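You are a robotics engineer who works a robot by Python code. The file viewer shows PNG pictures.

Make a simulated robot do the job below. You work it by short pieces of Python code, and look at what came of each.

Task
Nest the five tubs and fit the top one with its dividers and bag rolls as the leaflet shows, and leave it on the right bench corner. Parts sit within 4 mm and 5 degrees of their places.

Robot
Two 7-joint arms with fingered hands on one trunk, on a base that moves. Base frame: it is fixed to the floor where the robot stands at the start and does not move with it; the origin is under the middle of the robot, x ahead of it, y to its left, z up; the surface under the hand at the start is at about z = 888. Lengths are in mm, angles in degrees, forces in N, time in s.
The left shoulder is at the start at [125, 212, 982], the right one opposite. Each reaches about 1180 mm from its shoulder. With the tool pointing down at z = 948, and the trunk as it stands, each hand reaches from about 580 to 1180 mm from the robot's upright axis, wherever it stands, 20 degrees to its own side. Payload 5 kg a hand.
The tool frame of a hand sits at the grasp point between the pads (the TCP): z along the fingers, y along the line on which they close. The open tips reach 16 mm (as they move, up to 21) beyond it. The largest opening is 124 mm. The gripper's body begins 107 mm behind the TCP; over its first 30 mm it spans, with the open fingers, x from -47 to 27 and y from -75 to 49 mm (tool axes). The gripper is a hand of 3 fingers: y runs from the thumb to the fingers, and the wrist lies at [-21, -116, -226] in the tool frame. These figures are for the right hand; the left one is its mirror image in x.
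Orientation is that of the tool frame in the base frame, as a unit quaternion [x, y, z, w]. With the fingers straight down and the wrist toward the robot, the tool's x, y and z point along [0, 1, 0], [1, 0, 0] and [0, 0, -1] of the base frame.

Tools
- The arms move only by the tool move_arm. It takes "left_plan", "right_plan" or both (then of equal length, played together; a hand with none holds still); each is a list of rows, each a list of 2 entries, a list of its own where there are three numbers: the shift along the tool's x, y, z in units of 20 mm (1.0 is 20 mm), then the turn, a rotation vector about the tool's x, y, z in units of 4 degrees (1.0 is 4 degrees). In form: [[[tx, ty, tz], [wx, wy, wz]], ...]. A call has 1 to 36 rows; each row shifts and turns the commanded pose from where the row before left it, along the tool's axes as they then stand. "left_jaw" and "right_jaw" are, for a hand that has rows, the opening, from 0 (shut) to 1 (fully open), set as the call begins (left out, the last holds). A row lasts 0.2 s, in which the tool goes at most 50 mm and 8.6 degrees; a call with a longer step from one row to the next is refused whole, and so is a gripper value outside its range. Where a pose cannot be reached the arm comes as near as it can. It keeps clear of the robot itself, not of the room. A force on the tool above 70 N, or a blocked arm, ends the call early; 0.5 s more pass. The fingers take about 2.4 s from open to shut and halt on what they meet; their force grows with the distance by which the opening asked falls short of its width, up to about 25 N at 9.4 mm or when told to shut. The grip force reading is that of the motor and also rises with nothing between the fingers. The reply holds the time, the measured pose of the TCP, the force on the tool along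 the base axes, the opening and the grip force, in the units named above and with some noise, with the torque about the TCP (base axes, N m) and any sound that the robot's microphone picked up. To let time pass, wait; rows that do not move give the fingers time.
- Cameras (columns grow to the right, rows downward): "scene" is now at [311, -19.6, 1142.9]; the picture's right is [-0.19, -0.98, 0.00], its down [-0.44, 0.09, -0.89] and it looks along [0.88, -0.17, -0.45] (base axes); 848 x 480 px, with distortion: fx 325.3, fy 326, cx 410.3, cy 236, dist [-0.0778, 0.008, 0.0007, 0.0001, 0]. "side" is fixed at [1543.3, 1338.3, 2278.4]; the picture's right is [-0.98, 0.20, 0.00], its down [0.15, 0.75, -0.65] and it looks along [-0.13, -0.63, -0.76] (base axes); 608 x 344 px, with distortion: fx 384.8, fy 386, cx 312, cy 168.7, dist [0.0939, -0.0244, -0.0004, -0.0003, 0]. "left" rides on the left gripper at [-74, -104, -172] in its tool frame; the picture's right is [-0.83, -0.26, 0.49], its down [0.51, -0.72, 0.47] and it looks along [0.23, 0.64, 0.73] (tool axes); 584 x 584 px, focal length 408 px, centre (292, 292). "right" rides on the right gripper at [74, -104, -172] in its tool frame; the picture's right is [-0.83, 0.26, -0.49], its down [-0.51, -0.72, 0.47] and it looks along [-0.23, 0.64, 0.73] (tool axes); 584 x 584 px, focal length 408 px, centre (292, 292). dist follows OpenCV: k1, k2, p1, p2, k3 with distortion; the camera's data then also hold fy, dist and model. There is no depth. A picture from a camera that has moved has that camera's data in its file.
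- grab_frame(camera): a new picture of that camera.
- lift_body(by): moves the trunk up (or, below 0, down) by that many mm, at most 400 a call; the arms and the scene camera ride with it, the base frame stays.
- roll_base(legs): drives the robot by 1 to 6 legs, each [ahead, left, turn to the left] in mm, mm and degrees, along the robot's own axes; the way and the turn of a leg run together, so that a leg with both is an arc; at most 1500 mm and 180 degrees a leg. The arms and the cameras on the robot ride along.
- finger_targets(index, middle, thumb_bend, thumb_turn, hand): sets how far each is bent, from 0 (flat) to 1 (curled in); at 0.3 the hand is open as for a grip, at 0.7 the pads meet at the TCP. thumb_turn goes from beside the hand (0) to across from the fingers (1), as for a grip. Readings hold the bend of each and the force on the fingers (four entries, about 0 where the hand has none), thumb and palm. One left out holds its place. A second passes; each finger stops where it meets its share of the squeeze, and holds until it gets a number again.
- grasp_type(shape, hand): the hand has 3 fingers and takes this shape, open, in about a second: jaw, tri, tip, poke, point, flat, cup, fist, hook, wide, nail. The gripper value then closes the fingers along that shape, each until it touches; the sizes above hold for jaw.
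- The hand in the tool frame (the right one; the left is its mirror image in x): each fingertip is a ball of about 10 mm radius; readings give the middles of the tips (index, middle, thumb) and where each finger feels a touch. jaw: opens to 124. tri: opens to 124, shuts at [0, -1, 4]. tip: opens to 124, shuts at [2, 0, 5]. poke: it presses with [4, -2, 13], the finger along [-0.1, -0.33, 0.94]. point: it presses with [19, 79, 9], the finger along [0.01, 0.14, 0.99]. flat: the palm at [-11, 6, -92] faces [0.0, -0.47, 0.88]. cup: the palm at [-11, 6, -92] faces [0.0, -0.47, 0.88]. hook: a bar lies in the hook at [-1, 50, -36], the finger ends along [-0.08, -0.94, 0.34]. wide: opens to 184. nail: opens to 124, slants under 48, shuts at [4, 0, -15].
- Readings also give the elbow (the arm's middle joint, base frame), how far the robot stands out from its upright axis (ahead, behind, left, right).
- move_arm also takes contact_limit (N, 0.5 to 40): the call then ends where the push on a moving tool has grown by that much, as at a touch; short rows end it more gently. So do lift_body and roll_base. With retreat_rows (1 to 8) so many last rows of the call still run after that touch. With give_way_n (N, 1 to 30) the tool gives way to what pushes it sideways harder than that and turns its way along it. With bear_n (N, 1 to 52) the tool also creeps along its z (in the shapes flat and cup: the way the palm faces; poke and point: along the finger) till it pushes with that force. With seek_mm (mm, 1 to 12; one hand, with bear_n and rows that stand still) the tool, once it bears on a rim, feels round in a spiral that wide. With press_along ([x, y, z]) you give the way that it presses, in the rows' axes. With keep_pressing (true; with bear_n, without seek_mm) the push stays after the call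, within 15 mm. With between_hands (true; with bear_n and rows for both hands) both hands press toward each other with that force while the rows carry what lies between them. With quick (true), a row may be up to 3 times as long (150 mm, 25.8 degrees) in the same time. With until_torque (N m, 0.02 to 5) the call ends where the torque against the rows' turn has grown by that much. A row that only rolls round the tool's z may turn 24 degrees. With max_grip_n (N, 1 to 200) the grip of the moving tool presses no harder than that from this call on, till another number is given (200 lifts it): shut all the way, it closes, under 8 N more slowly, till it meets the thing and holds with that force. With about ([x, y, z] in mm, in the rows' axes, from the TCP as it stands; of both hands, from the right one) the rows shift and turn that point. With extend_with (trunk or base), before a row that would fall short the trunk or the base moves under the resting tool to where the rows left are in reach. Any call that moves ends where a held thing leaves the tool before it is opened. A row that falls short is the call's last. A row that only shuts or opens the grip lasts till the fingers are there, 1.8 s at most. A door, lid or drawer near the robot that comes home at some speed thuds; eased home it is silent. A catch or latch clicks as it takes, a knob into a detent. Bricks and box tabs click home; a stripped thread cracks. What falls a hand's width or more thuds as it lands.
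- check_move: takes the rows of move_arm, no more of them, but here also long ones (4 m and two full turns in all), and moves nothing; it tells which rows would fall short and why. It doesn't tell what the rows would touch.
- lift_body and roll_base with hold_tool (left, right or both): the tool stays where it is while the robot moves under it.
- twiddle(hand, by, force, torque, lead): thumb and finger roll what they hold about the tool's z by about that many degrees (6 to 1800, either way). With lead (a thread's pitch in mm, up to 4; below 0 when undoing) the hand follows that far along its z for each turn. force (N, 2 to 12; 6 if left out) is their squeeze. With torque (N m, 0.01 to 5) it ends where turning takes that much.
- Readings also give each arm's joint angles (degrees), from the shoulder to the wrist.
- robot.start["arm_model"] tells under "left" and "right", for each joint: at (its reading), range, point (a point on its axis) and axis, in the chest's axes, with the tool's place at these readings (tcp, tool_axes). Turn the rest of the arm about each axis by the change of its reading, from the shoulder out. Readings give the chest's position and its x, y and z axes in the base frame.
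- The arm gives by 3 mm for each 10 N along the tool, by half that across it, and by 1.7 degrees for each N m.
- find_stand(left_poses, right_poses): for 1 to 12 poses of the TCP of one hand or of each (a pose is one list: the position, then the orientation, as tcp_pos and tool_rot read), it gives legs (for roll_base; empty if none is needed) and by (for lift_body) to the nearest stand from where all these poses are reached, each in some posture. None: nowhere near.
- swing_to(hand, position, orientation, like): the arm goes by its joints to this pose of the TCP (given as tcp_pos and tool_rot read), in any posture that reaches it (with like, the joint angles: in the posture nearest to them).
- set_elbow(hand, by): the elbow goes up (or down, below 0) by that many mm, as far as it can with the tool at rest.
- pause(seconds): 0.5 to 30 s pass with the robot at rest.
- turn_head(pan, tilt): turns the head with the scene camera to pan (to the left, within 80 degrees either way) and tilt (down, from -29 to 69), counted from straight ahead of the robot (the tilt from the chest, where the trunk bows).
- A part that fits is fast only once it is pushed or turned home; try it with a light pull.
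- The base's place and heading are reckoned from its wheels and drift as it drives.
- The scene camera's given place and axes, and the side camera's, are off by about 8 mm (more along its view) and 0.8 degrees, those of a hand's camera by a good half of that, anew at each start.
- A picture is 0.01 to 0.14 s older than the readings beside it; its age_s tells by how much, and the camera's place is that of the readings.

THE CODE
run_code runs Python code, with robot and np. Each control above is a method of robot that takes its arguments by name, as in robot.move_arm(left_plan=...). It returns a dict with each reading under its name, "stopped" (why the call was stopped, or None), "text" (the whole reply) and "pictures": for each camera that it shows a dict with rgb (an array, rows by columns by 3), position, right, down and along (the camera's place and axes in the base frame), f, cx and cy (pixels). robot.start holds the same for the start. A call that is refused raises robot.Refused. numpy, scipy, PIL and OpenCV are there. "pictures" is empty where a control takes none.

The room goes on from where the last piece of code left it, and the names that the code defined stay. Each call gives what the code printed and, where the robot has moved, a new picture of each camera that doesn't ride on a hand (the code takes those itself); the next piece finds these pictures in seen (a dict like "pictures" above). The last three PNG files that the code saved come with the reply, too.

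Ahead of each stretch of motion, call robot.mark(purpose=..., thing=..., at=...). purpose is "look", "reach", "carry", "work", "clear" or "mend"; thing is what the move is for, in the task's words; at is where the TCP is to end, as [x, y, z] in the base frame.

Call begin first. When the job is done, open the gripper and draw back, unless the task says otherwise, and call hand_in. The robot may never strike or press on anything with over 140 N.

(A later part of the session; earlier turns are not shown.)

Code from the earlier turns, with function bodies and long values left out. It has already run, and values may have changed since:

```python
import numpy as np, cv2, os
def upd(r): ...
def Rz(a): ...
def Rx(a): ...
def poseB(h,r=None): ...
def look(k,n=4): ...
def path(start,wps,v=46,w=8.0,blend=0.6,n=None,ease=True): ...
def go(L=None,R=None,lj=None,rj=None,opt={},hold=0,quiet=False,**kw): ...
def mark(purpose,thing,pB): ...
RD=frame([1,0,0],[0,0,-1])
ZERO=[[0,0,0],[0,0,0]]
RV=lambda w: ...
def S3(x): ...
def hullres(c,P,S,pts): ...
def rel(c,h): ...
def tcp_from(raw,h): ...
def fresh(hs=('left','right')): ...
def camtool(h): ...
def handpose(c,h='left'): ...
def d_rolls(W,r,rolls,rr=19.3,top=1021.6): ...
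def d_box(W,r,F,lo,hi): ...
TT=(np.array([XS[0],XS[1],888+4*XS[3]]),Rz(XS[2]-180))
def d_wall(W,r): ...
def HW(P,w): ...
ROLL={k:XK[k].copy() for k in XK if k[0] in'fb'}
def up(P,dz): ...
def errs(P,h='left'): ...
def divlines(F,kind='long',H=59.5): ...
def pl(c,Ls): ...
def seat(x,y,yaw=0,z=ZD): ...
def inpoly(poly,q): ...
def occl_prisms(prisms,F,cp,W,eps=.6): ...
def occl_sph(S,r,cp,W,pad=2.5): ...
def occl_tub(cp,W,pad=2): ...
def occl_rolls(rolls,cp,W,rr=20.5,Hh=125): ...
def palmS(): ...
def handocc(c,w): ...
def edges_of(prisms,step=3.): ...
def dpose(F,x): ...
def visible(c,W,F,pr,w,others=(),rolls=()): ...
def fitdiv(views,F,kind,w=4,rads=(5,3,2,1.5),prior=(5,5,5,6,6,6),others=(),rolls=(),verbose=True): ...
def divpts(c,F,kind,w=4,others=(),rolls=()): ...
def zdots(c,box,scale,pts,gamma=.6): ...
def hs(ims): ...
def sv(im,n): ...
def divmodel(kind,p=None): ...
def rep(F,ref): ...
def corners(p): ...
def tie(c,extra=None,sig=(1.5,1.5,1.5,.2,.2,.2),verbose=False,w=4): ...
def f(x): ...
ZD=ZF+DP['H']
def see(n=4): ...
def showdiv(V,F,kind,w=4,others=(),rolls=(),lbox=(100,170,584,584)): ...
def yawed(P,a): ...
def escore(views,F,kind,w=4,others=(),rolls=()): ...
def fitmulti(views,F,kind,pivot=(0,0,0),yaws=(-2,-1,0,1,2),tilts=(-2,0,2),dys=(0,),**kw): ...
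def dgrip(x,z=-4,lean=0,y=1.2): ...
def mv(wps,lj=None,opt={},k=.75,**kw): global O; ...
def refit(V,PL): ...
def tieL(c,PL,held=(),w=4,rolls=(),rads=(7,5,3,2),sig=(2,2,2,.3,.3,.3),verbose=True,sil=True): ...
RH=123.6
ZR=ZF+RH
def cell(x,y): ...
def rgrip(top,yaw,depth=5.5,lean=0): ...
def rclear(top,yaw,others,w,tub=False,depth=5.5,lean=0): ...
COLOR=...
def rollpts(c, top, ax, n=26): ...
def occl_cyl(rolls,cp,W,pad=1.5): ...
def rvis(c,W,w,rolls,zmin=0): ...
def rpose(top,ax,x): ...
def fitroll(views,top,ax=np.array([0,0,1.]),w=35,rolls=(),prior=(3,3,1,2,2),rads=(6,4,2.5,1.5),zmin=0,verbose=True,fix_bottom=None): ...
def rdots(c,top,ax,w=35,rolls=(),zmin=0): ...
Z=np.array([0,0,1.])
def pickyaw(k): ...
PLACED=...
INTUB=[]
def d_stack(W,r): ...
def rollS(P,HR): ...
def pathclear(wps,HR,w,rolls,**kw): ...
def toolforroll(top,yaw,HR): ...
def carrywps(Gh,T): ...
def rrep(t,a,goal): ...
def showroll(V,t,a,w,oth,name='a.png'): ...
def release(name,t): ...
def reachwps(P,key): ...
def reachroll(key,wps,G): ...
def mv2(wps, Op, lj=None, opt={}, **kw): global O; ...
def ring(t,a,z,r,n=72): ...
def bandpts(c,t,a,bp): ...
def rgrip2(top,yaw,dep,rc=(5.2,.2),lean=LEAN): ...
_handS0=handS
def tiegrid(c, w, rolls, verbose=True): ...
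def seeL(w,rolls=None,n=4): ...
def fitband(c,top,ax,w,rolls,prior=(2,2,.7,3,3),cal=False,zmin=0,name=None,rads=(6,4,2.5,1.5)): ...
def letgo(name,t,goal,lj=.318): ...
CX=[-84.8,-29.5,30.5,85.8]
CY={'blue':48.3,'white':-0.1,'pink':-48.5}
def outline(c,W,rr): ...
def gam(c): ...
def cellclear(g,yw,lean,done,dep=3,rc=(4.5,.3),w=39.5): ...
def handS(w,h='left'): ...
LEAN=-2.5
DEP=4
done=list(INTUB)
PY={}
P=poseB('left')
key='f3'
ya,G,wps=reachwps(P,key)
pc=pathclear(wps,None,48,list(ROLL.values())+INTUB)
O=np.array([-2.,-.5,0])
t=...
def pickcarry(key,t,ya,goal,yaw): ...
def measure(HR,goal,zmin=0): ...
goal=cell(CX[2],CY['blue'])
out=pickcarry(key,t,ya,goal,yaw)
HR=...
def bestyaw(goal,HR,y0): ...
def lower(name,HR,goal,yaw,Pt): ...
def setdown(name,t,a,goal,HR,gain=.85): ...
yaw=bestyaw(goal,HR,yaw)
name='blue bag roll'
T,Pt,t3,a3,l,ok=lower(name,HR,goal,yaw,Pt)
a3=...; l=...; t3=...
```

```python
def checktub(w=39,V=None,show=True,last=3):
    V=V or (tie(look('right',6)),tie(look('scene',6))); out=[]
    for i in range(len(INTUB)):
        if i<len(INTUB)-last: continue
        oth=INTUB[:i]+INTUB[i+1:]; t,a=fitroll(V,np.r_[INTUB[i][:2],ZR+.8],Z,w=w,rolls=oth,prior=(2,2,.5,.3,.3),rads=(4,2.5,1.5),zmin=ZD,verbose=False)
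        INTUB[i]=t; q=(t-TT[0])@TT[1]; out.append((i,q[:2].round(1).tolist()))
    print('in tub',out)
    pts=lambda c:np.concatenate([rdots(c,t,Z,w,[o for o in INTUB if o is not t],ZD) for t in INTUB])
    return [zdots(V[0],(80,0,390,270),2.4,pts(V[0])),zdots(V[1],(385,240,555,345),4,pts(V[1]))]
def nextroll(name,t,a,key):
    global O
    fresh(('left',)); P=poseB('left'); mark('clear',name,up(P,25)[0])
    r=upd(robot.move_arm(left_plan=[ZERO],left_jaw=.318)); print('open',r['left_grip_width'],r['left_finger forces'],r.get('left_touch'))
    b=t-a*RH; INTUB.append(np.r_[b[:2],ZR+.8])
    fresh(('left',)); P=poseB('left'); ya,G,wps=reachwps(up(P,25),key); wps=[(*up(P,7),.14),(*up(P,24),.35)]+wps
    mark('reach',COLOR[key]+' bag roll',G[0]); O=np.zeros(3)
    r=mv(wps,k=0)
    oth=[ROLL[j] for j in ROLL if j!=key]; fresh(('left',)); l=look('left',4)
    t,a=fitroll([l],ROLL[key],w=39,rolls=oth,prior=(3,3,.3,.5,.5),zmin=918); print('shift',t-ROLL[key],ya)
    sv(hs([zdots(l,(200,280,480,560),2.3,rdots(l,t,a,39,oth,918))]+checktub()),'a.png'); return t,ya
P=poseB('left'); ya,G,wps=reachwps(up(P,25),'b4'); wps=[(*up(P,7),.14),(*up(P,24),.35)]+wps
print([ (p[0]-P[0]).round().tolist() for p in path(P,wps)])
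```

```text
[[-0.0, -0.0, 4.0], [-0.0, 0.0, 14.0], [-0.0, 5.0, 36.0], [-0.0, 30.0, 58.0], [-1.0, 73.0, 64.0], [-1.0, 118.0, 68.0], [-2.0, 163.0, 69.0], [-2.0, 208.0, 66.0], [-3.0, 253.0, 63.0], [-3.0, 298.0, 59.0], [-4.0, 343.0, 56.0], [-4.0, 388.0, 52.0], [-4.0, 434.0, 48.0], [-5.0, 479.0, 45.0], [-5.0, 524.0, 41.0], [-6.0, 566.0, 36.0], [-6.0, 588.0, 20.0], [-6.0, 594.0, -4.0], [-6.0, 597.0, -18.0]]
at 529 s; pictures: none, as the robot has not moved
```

```python
import re
def nextroll(name,t,a,key):
    global O
    fresh(('left',)); P=poseB('left'); mark('clear',name,up(P,25)[0])
    r=upd(robot.move_arm(left_plan=[ZERO],left_jaw=.318)); print('open',r['left_grip_width'],r['left_finger forces'],r.get('left_touch'))
    b=t-a*RH; INTUB.append(np.r_[b[:2],ZR+.8])
    fresh(('left',)); P=poseB('left'); ya,G,wps=reachwps(up(P,25),key); wps=[(*up(P,7),.14),(*up(P,30),.35)]+wps
    mark('reach',COLOR[key]+' bag roll',G[0]); O=np.zeros(3)
    r=mv(wps,k=0)
    oth=[ROLL[j] for j in ROLL if j!=key]; fresh(('left',)); l=look('left',4)
    t,a=fitroll([l],ROLL[key],w=39,rolls=oth,prior=(3,3,.3,.5,.5),zmin=918); print('shift',t-ROLL[key],ya)
    sv(hs([zdots(l,(200,280,480,560),2.3,rdots(l,t,a,39,oth,918))]+checktub()),'a.png'); return t,ya
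key='b4'; t,ya=nextroll(name,t3,a3,key)
```

```text
open 39.8 [0.0, 0.0, 0.0, 0.0, 0.0, 0.1] None
stop: None | t 534.9 | err [-0.9, 0.8, 2.5] [0.11, -0.0, -0.18] | F [0.5, 0.4, -0.3] w 40.0 ff [0.1, 0.0, 0.0, 0.0, 0.0, 0.0] {}
roll [-0.93, 2.74, 0.0, -0.06, 0.04] [('left', 38, 0.3)]
shift [-0.9  2.7  0. ] (-45.0, 6.9)
in tub [(0, [-84.2, 47.1]), (1, [-30.9, 47.0]), (2, [30.5, 48.4])]
at 535 s; pictures: scene, side
```

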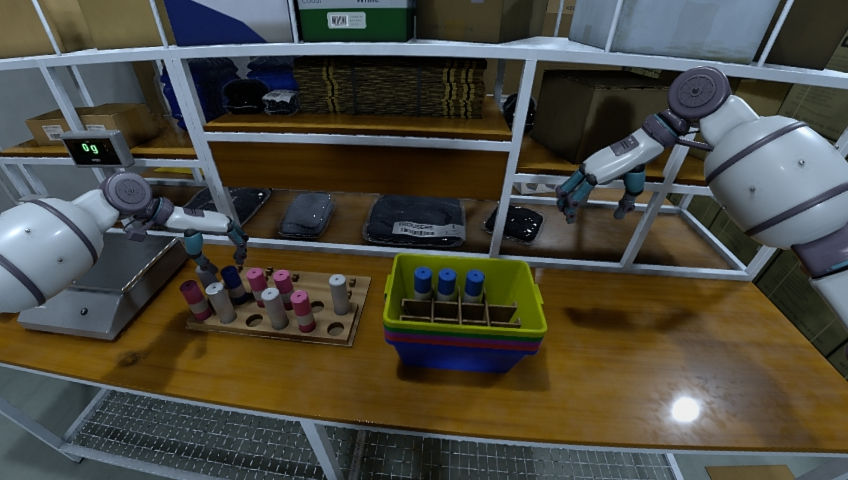

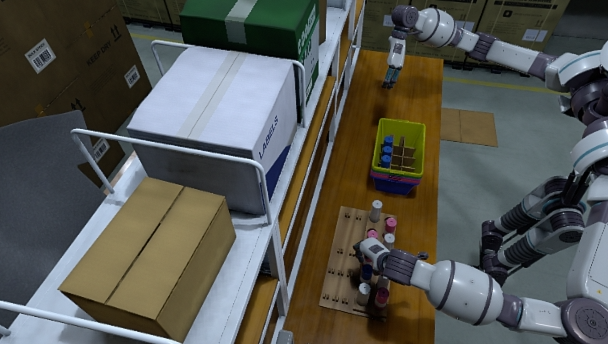

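```python
def checktub(w=39,V=None,last=3):
    V=V or (tie(look('right',6)),tie(look('scene',6))); out=[]
    for i in range(len(INTUB)):
        if i<len(INTUB)-last: continue
        oth=INTUB[:i]+INTUB[i+1:]; t,a=fitroll(V,np.r_[INTUB[i][:2],ZR+.8],Z,w=w,rolls=oth,prior=(2,2,.5,.3,.3),rads=(4,2.5,1.5),zmin=ZD,verbose=False)
        INTUB[i]=t; q=(t-TT[0])@TT[1]; out.append((i,q[:2].round(1).tolist()))
    print('in tub',out)
    pts=lambda c:np.concatenate([rdots(c,t,Z,w,[o for o in INTUB if o is not t],ZD) for t in INTUB])
    return [zdots(V[0],(80,0,390,270),2.2,pts(V[0])),zdots(V[1],(385,240,555,345),3.6,pts(V[1]))]
def pickcarry(key,t,ya,goal,yaw):
    name=COLOR[key]+' bag roll'; G=rgrip(t,ya[0],DEP,LEAN); mark('reach',name,G[0])
    r=mv([(*up(G,19),.6),G],lj=.385,v=10,blend=0,k=0,opt=dict(contact_limit=2.5))
    if r['stopped']: print('stopped on the way down'); return None
    r=upd(robot.move_arm(left_plan=[ZERO]*4,left_jaw=0,max_grip_n=10)); fresh(('left',)); Gh=poseB('left'); print('grip',r['left_grip_width'],r['left_finger forces'],r.get('left_touch'))
    if not 26<r['left_grip_width']<35: print('odd width'); return None
    HR=(np.array([5.7,-.4,-DEP]),Gh[1].T@Z)
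    T=toolforroll(goal,yaw,HR); wps=carrywps(Gh,T); oth=[ROLL[j] for j in ROLL if j!=key]
    pc=pathclear(wps,HR,31,oth+INTUB); print('clear',pc)
    if min(pc[1][0],pc[2][0])<3: print('tight path'); return HR,T,wps,False
    del ROLL[key]; mark('carry',name,T[0]); r=mv(wps,k=0)
    return HR,T,wps,not r['stopped']
DEP=3.5
goal=cell(CX[3],CY['blue']); yaw=PY['blue',3]
out=pickcarry(key,t,ya,goal,yaw)
if out and out[3]: HR,t2,a2,V,Pt=measure(out[0],goal,ZD); yaw=bestyaw(goal,HR,yaw)
```

```text
stop: None | t 536.6 | err [-0.6, -0.2, -0.1] [0.19, 0.03, 0.27] | F [0.7, 0.1, 0.9] w 46.7 ff [0.0, 0.1, 0.0, 0.1, 0.0, 0.0] {}
grip 31.7 [2.1, 1.0, 0.0, 0.0, 3.1, 0.0] [[-4.1, 14.3, 3.7], [12.9, 17.8, 5.6], [0.9, -18.9, 3.7]]
clear (23, (16.1, [796.0, 712.0, 1135.0]), (7.8, [786.0, 1365.0, 1020.0]))
stop: None | t 543.4 | err [0.3, 3.6, -0.3] [0.1, 0.08, -0.09] | F [-0.4, -0.2, -1.5] w 28.0 ff [5.3, 4.0, 0.1, 0.0, 9.2, 0.1] {}
grid seen at [-1.55, -0.93, -0.0] 185 0.17
roll [0.73, 1.12, 0.43, -1.71, 0.1] [('left', 39, 0.26), ('right', 47, 0.2), ('scene', 63, 0.23)]
('top', [-3.1, 2.1, 69.1], 'bottom', [0.3, 1.6, 69.1])
HR [ 6.9 -0.9 -3.9] [1.1 1. ]
yaw (-54.0, 9.9, -0.1)
at 543 s; pictures: scene, side, a.png
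```

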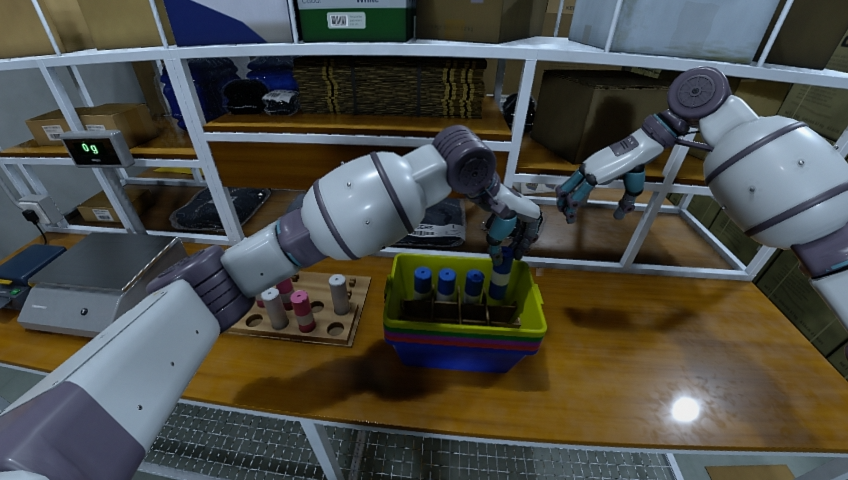

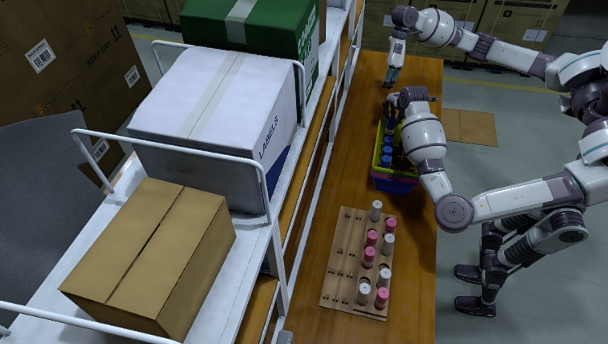

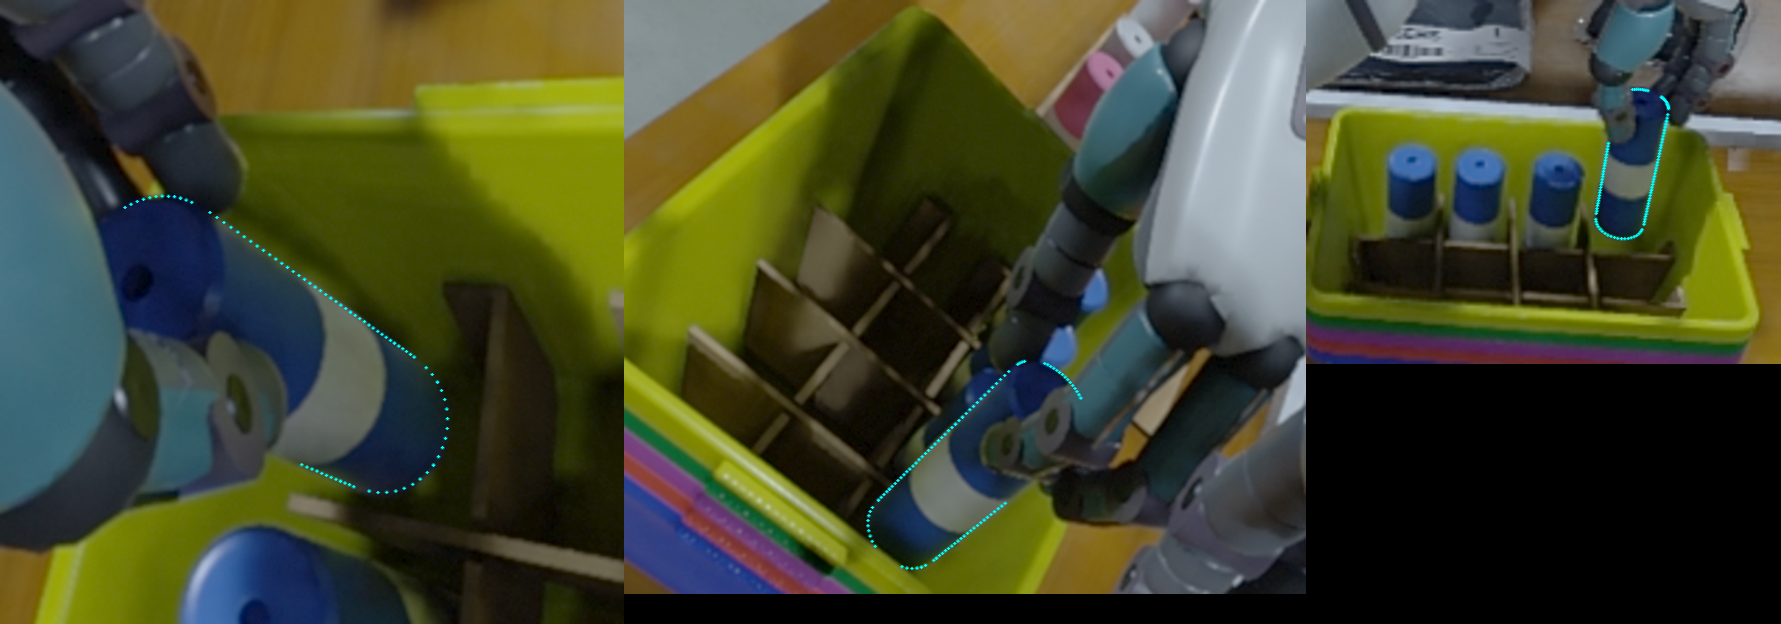

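```python
TILT=np.zeros(3)
def toolforroll(top,yaw,HR):
    ax=Z*RH+TT[1]@TILT; ax/=np.linalg.norm(ax)
    R=Rz(1.8+yaw)@RD@Rx(LEAN); a=R@HR[1]; w_=np.cross(a,ax); R=RV(np.degrees(w_))@R
    return (top+TT[1]@TILT-R@HR[0],R)
TILT=np.array([-1.5,-.6,0]); goal=cell(85.3,48.2); yaw=bestyaw(goal,HR,-56)
T,Pt,t3,a3,l,ok=lower(name,HR,goal,yaw,Pt)
if ok: t3,a3,l,r=setdown(name,t3,a3,goal,HR)
sv(zdots(gam(l),(220,280,460,520),3,rdots(l,t3,a3,30,INTUB)),'a.png')
```

```text
yaw (-56.0, 7.8, 1.6)
grid seen at [-0.45, 0.92, 0.02] 170 0.16
None [-1.0, -0.7, -1.5] [6.3, 4.8, 0.1, 0.1, 9.5, 0.1] ('top', [-0.2, -3.7, 8.1], 'bottom', [0.8, -3.1, 8.1])
grid seen at [-1.17, 1.25, 1.24] 121 0.15
shift [-0.6  2.6  0. ] h 7.5 stopped in row 4 (left hand):  [0.1, 0.1, 1.8] [6.1, 5.1, 0.0, 0.0, 9.8, 0.0] ('top', [-0.4, -0.6, 0.7], 'bottom', [0.9, 0.1, 0.7])
at 548 s; pictures: scene, side, a.png
```

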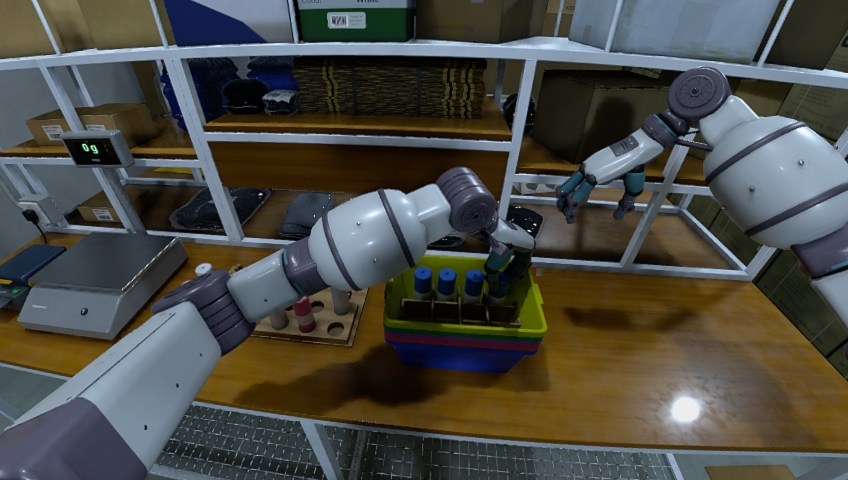

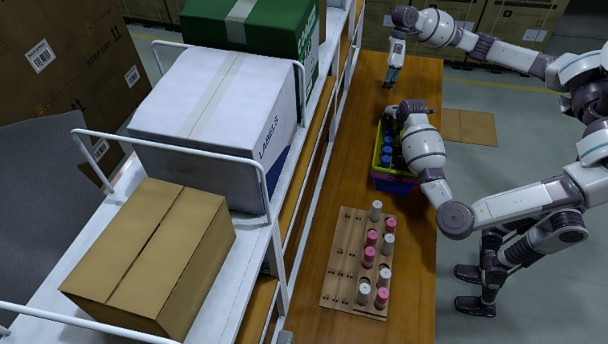

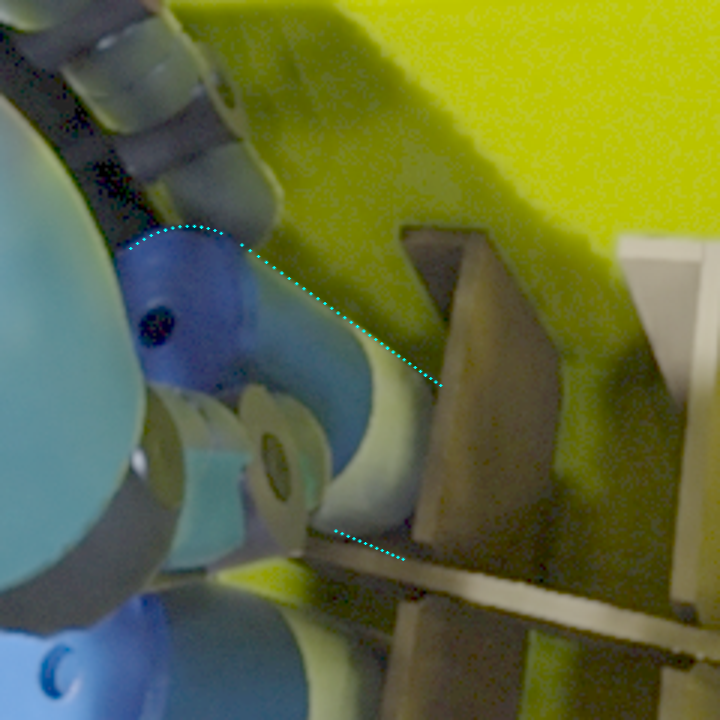

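```python
def cross(t,a,goal,l=None,name='a.png'):
    V=(tie(look('right',6)),tie(look('scene',6))); tt,aa=fitroll(V,t,a,w=30,rolls=INTUB,prior=(3,3,.5,.2,.2),zmin=ZD); print('cross',rrep(tt,aa,goal))
    ims=[zdots(V[0],(80,0,390,300),2.2,rdots(V[0],tt,aa,30,INTUB,ZD)),zdots(V[1],(385,240,555,345),3.2,rdots(V[1],tt,aa,30,INTUB,ZD))]
    if l is not None:
        dv=np.concatenate([divpts(l,F,k,30,rolls=INTUB+[t]) for k,F in PLACED]); ims.append(zdots(gam(l),(250,280,584,584),2.1,dv))
    sv(hs(ims),name); return tt,aa
tt,aa=cross(t3,a3,goal,l)
```

```text
roll [-0.05, 0.13, 1.29, -0.01, 0.0] [('right', 15, 0.31), ('scene', 28, 0.25)]
cross ('top', [-0.6, -0.6, 2.0], 'bottom', [0.7, 0.1, 2.0])
at 548 s; pictures: a.png
```

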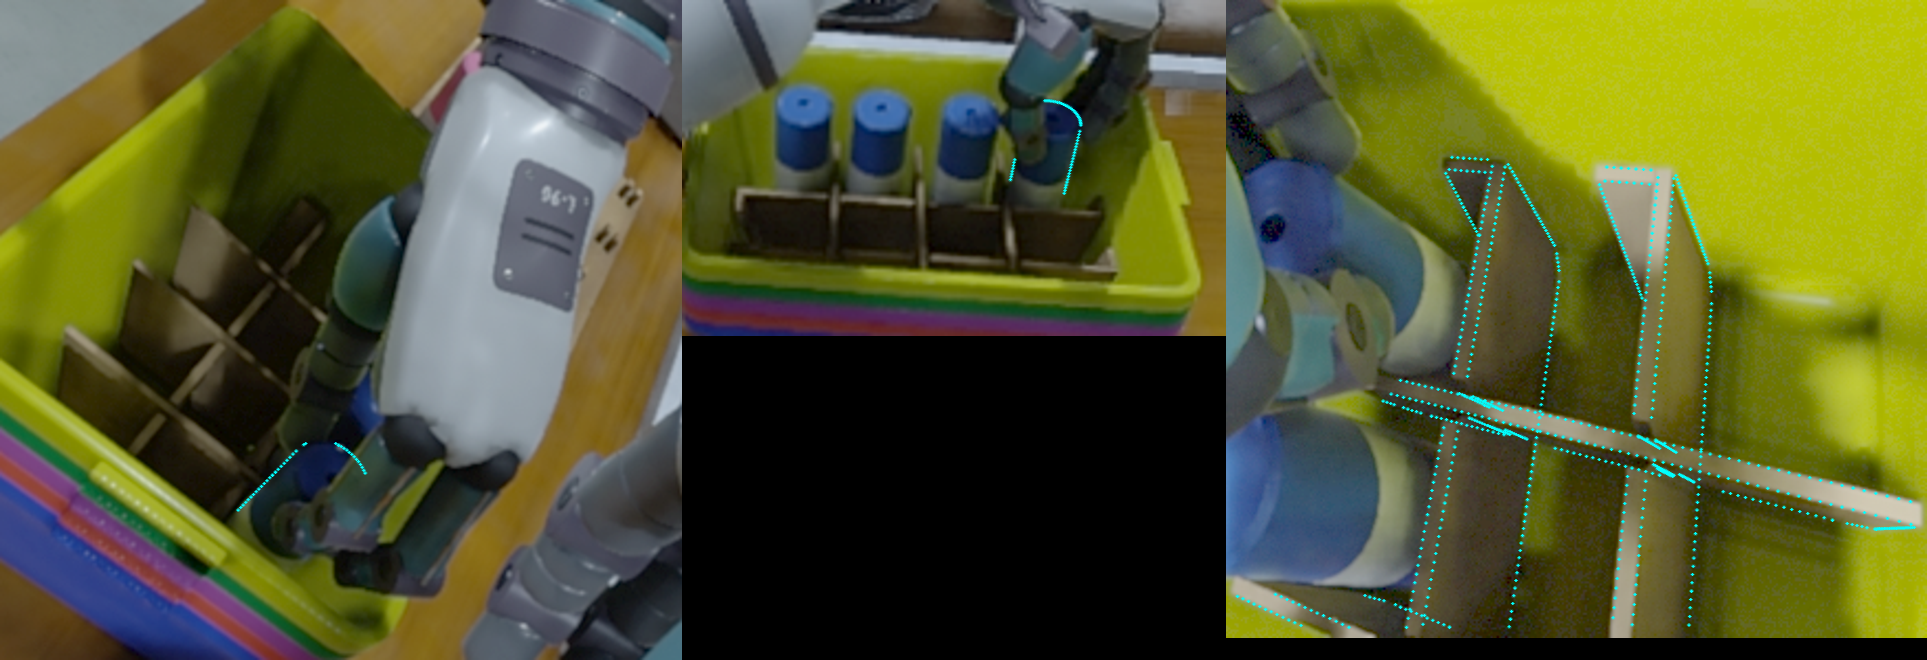

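```python
TILT=np.zeros(3); key='b0'; t,ya=nextroll(name,t3,a3,key)
```

```text
open 39.6 [0.0, 0.0, 0.0, 0.0, 0.0, 0.0] None
stop: None | t 552.5 | err [-0.2, -3.6, -0.1] [-0.21, -0.07, -0.54] | F [0.4, -0.1, 0.5] w 39.6 ff [0.0, 0.0, 0.0, 0.1, 0.0, 0.0] {}
roll [-0.32, -0.84, 0.02, 0.04, 0.06] [('left', 44, 0.4)]
shift [-0.3 -0.8  0. ] (-60.0, 8.0)
in tub [(1, [-31.0, 47.1]), (2, [30.5, 48.4]), (3, [85.3, 48.2])]
at 552 s; pictures: scene, side, a.png
```

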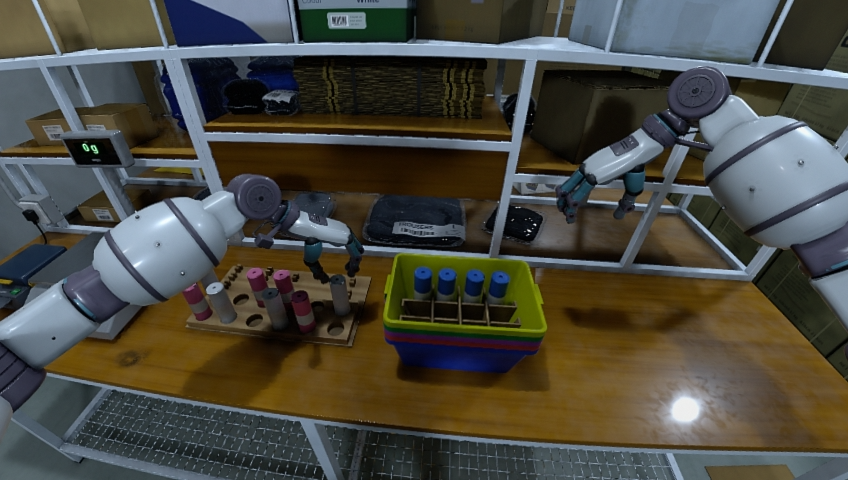

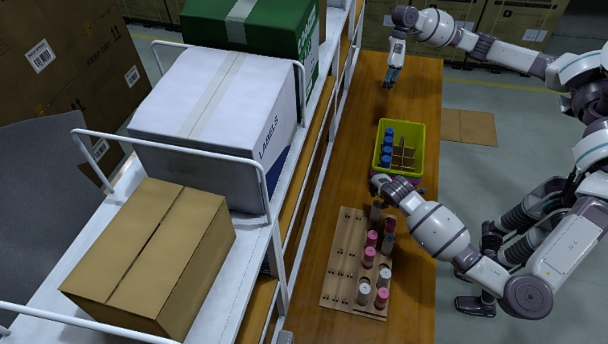

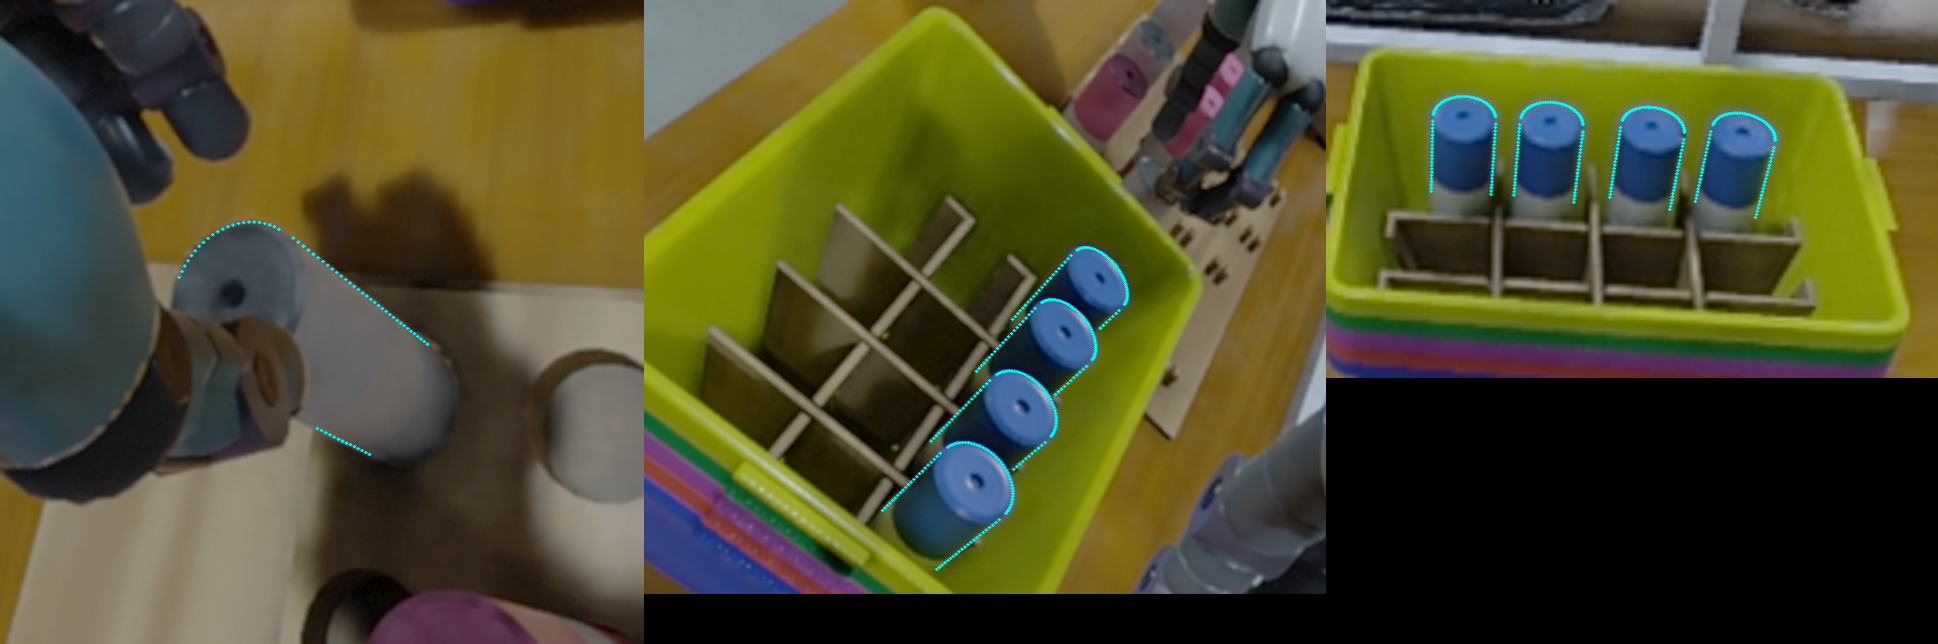

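```python
def pickcarry(key,t,ya,goal,yaw):
    name=COLOR[key]+' bag roll'; G=rgrip(t,ya[0],DEP,LEAN); mark('reach',name,G[0])
    r=mv([(*up(G,19),.6),G],lj=.385,v=10,blend=0,k=0,opt=dict(contact_limit=2.5))
    if r['stopped']: print('stopped on the way down'); return None
    r=upd(robot.move_arm(left_plan=[ZERO]*4,left_jaw=0,max_grip_n=10)); fresh(('left',)); Gh=poseB('left'); print('grip',r['left_grip_width'],r['left_finger forces'],r.get('left_touch'))
    if not 26<r['left_grip_width']<35: print('odd width'); return None
    a=np.array([np.radians(.9),np.radians(1.2),-1]); HR=(np.array([6.7,-.9,-DEP-.4]),a/np.linalg.norm(a))
    T=toolforroll(goal,yaw,HR); wps=carrywps(Gh,T); oth=[ROLL[j] for j in ROLL if j!=key]
    pc=pathclear(wps,HR,31,oth+INTUB); print('clear',pc)
    if min(pc[1][0],pc[2][0])<3: print('tight path'); return HR,T,wps,False
    del ROLL[key]; mark('carry',name,T[0]); r=mv(wps,k=0)
    return HR,T,wps,not r['stopped']
name='white bag roll'; goal=cell(CX[0],CY['white']); yaw=-82
out=pickcarry(key,t,ya,goal,yaw)
if out and out[3]: HR,t2,a2,V,Pt=measure(out[0],goal,ZD); yaw=bestyaw(goal,HR,yaw)
```

```text
stop: None | t 554.0 | err [0.3, 3.2, -0.2] [-0.18, 0.02, 0.07] | F [-0.4, 0.1, -1.0] w 46.8 ff [0.0, 0.0, 0.0, 0.0, 0.0, 0.1] {}
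grip 31.2 [2.0, 3.5, 0.0, 0.0, 5.5, 0.0] [[-3.9, 16.6, 4.2], [13.8, 18.9, 4.7], [0.9, -18.3, 4.0]]
clear (14, (25.5, [750.0, 920.0, 1222.0]), (8.0, [741.0, 886.0, 1192.0]))
stop: None | t 559.0 | err [1.4, 2.6, -2.7] [0.26, 0.55, 0.56] | F [0.7, -0.4, -1.2] w 28.6 ff [3.6, 5.5, 0.1, 0.1, 8.7, 0.0] {}
grid seen at [0.01, -0.37, -1.75] 418 0.3
roll [2.04, -3.3, -2.06, 1.15, 1.13] [('left', 39, 0.23), ('right', 39, 0.2), ('scene', 69, 0.13)]
('top', [0.7, 3.8, 65.9], 'bottom', [-2.4, 0.3, 66.0])
HR [ 8.1  2.7 -1.8] [1.8 2.5]
yaw (-82.0, 6.6, 6.4)
at 559 s; pictures: scene, side, a.png
```

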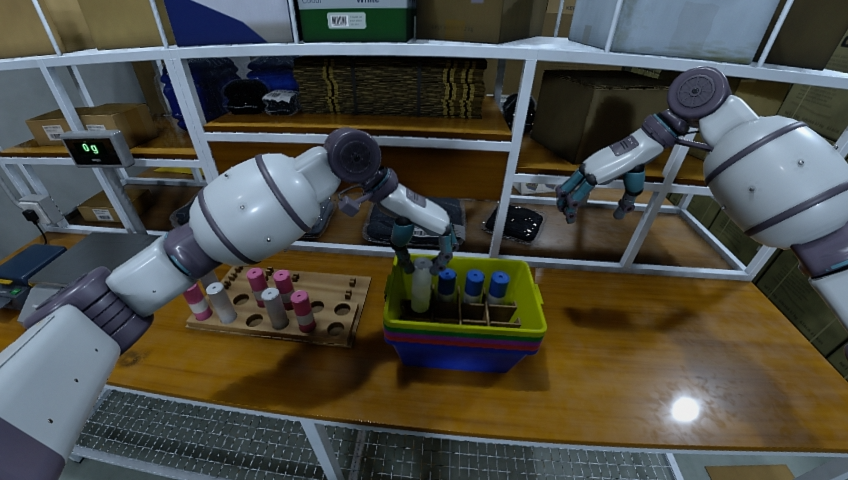

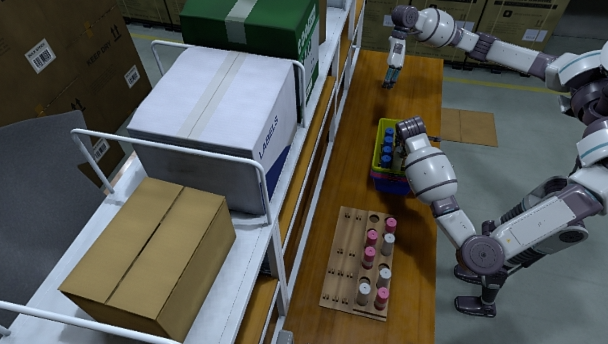

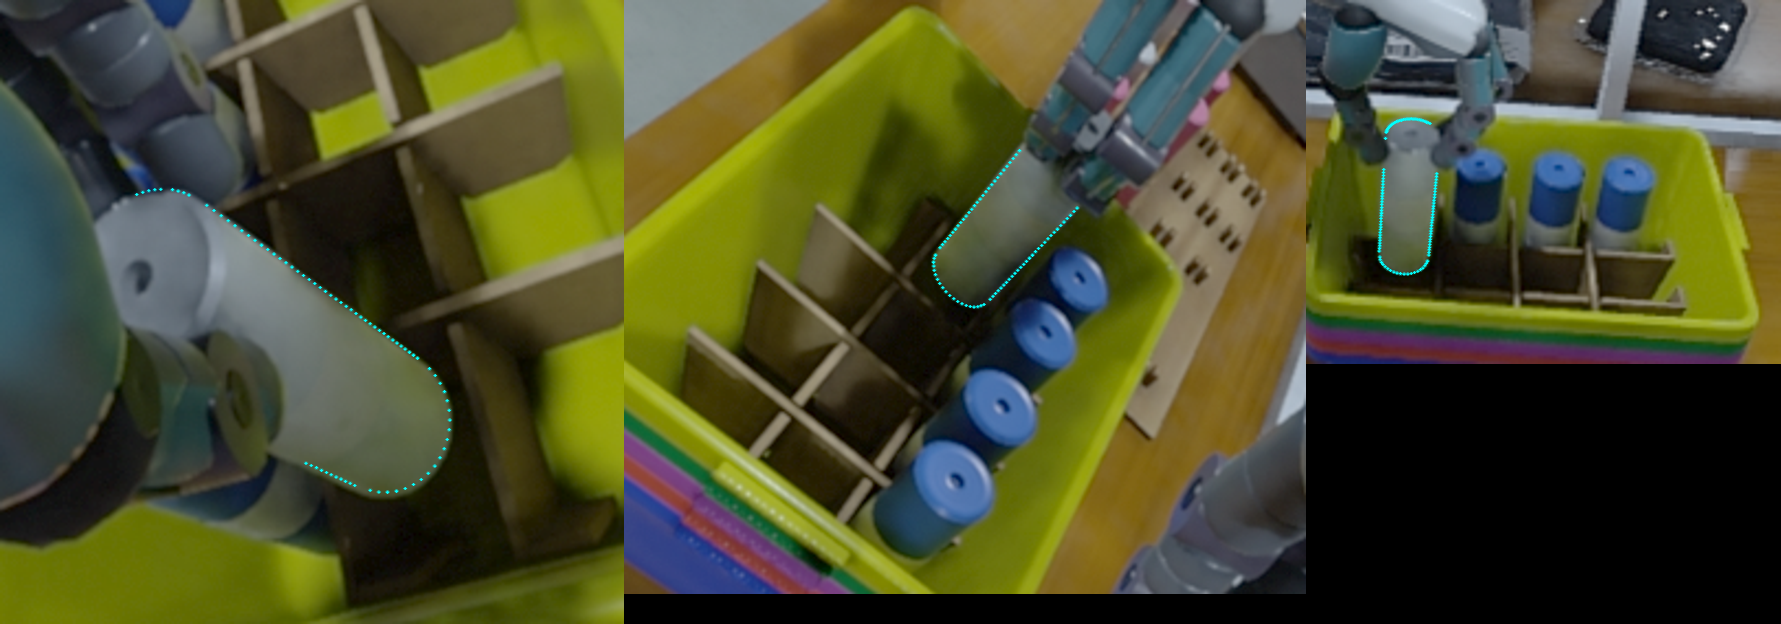

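```python
def where(HR,goal,tguess,aguess,show=False):
    fresh(('left',)); P=poseB('left'); l,Pt=seeL(30,INTUB+[tguess]); V=(l,tie(look('right',4)),tie(look('scene',4)))
    t0,a0=Pt[0]+Pt[1]@HR[0],Pt[1]@HR[1]; a=(a0+aguess)/np.linalg.norm(a0+aguess)
    t,a=fitroll(V,(t0+tguess)/2,a,w=30,rolls=INTUB,prior=(3,3,1.5,.25,.25),zmin=ZD)
    print(' hand-based',rrep(t0,a0,goal),'\n fit',rrep(t,a,goal))
    if show: showroll(V,t,a,30,INTUB)
    return t,a,V
def lower(name,HR,goal,yaw,Pt):
    T=toolforroll(goal+[0,0,.6],yaw,HR); mark('carry',name,T[0]); h=Pt[0][2]-T[0][2]
    r=go(L=[(*up(T,min(h-2,64)),.25),up(T,7)],quiet=True,start={'left':Pt},v=16,blend=0,opt=dict(contact_limit=2.5))
    print(r['stopped'],r['left_wrist_force'],r['left_finger forces'])
    if r['stopped']: return None,None,False
    t,a,V=where(HR,goal,T[0]+T[1]@HR[0]+[0,0,7],T[1]@HR[1])
    return t,a,True
def setdown(name,t,a,goal,HR,gain=.8):
    fresh(('left',)); Pn=poseB('left'); b=t-a*RH; d=(goal-b)*[1,1,0]*gain; h=t[2]-goal[2]-.6
    T=(Pn[0]+d-[0,0,h],Pn[1]); mark('carry',name,T[0])
    r=go(L=[up(T,h*.6),up(T,-3)],quiet=True,v=3.5,blend=0,opt=dict(contact_limit=1.5))
    print('shift',d@TT[1],'h',round(h,1),r['stopped'] and r['stopped'][:30],r['left_wrist_force'],r['left_finger forces'])
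    t,a,V=where(HR,goal,t+d-[0,0,h],a,True)
    return t,a,r
t3,a3,ok=lower(name,HR,goal,yaw,Pt)
if ok: t3,a3,r=setdown(name,t3,a3,goal,HR)
```

```text
None [0.0, -0.1, -1.3] [3.1, 6.6, 0.0, 0.1, 9.2, 0.1]
grid seen at [0.42, 0.66, -2.82] 354 0.26
roll [0.44, -0.22, -0.86, -0.96, 0.0] [('left', 20, 0.29), ('right', 10, 0.37), ('scene', 31, 0.19)]
 hand-based ('top', [1.1, 0.1, 8.4], 'bottom', [1.3, 0.1, 8.4]) 
 fit ('top', [0.8, 0.5, 7.1], 'bottom', [2.9, 0.4, 7.2])
shift [-2.3 -0.3  0. ] h 6.5 stopped in row 4 (left hand):  [0.3, 0.6, 0.9] [3.2, 6.8, 0.0, 0.0, 9.5, 0.0]
grid seen at [-0.25, 1.17, -1.14] 361 0.27
roll [0.28, 0.0, -0.37, -0.0, -0.0] [('left', 17, 0.26), ('right', 8, 0.42), ('scene', 33, 0.12)]
 hand-based ('top', [-0.8, 0.3, 1.0], 'bottom', [-0.7, 0.7, 1.0]) 
 fit ('top', [-1.2, 0.5, 0.4], 'bottom', [-0.0, 0.7, 0.4])
at 563 s; pictures: scene, side, a.png
```

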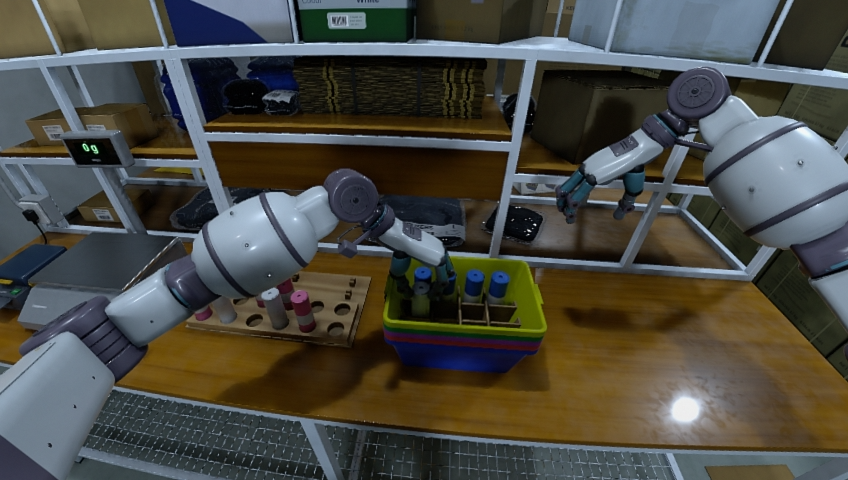

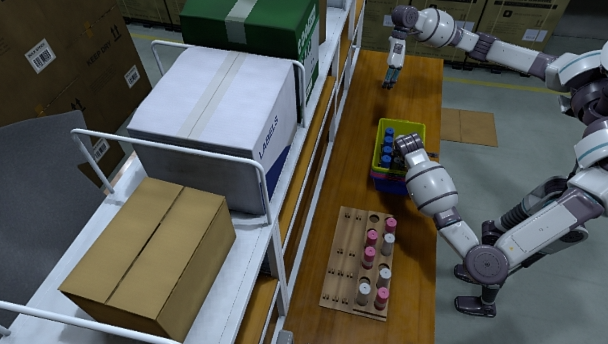

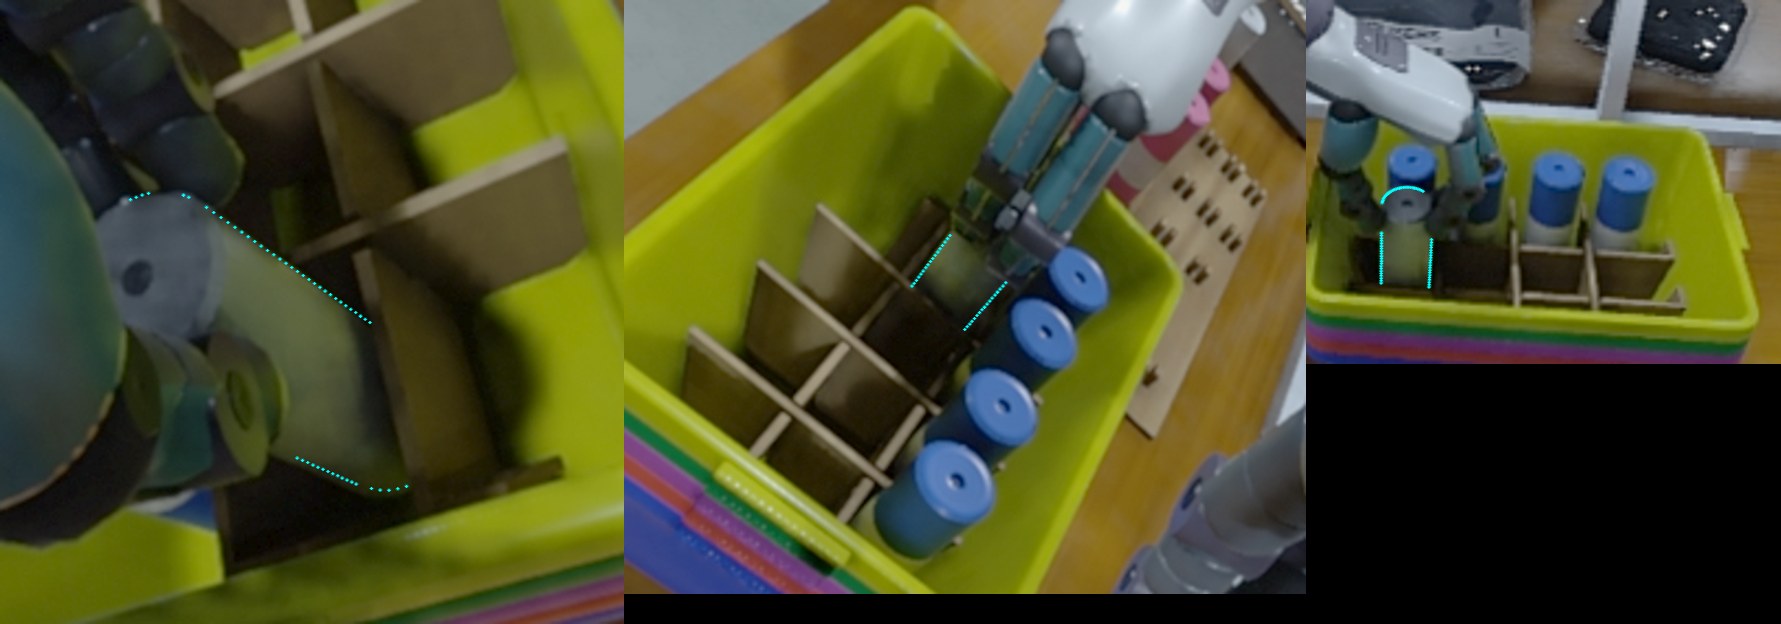

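```python
def where(HR,goal,tguess,aguess,show=False):
    fresh(('left',)); P=poseB('left'); l,Pt=seeL(30,INTUB+[tguess]); V=(l,tie(look('right',4)),tie(look('scene',4)))
    t0,a0=Pt[0]+Pt[1]@HR[0],Pt[1]@HR[1]; a=(a0+aguess)/np.linalg.norm(a0+aguess)
    t,a=fitroll(V,(t0+tguess)/2,a,w=30,rolls=INTUB,prior=(3,3,1.5,.02,.02),zmin=ZD)
    print(' hand-based',rrep(t0,a0,goal),'\n fit',rrep(t,a,goal))
    if show: showroll(V,t,a,30,INTUB)
    return t*.65+t0*.35,a,V
key='f2'; t,ya=nextroll(name,t3,a3,key)
```

```text
open 39.3 [0.0, 0.0, 0.0, 0.0, 0.0, 0.0] None
stop: None | t 567.9 | err [-0.8, -1.9, 0.2] [0.17, -0.16, -0.15] | F [-0.1, -0.2, -0.7] w 40.3 ff [0.1, 0.1, 0.0, 0.0, 0.0, 0.0] {}
roll [0.34, 0.92, 0.01, 0.05, 0.03] [('left', 39, 0.23)]
shift [0.3 0.9 0. ] (-45.0, 4.8)
in tub [(2, [30.6, 48.4]), (3, [85.2, 48.2]), (4, [-85.3, 1.7])]
at 568 s; pictures: scene, side, a.png
```

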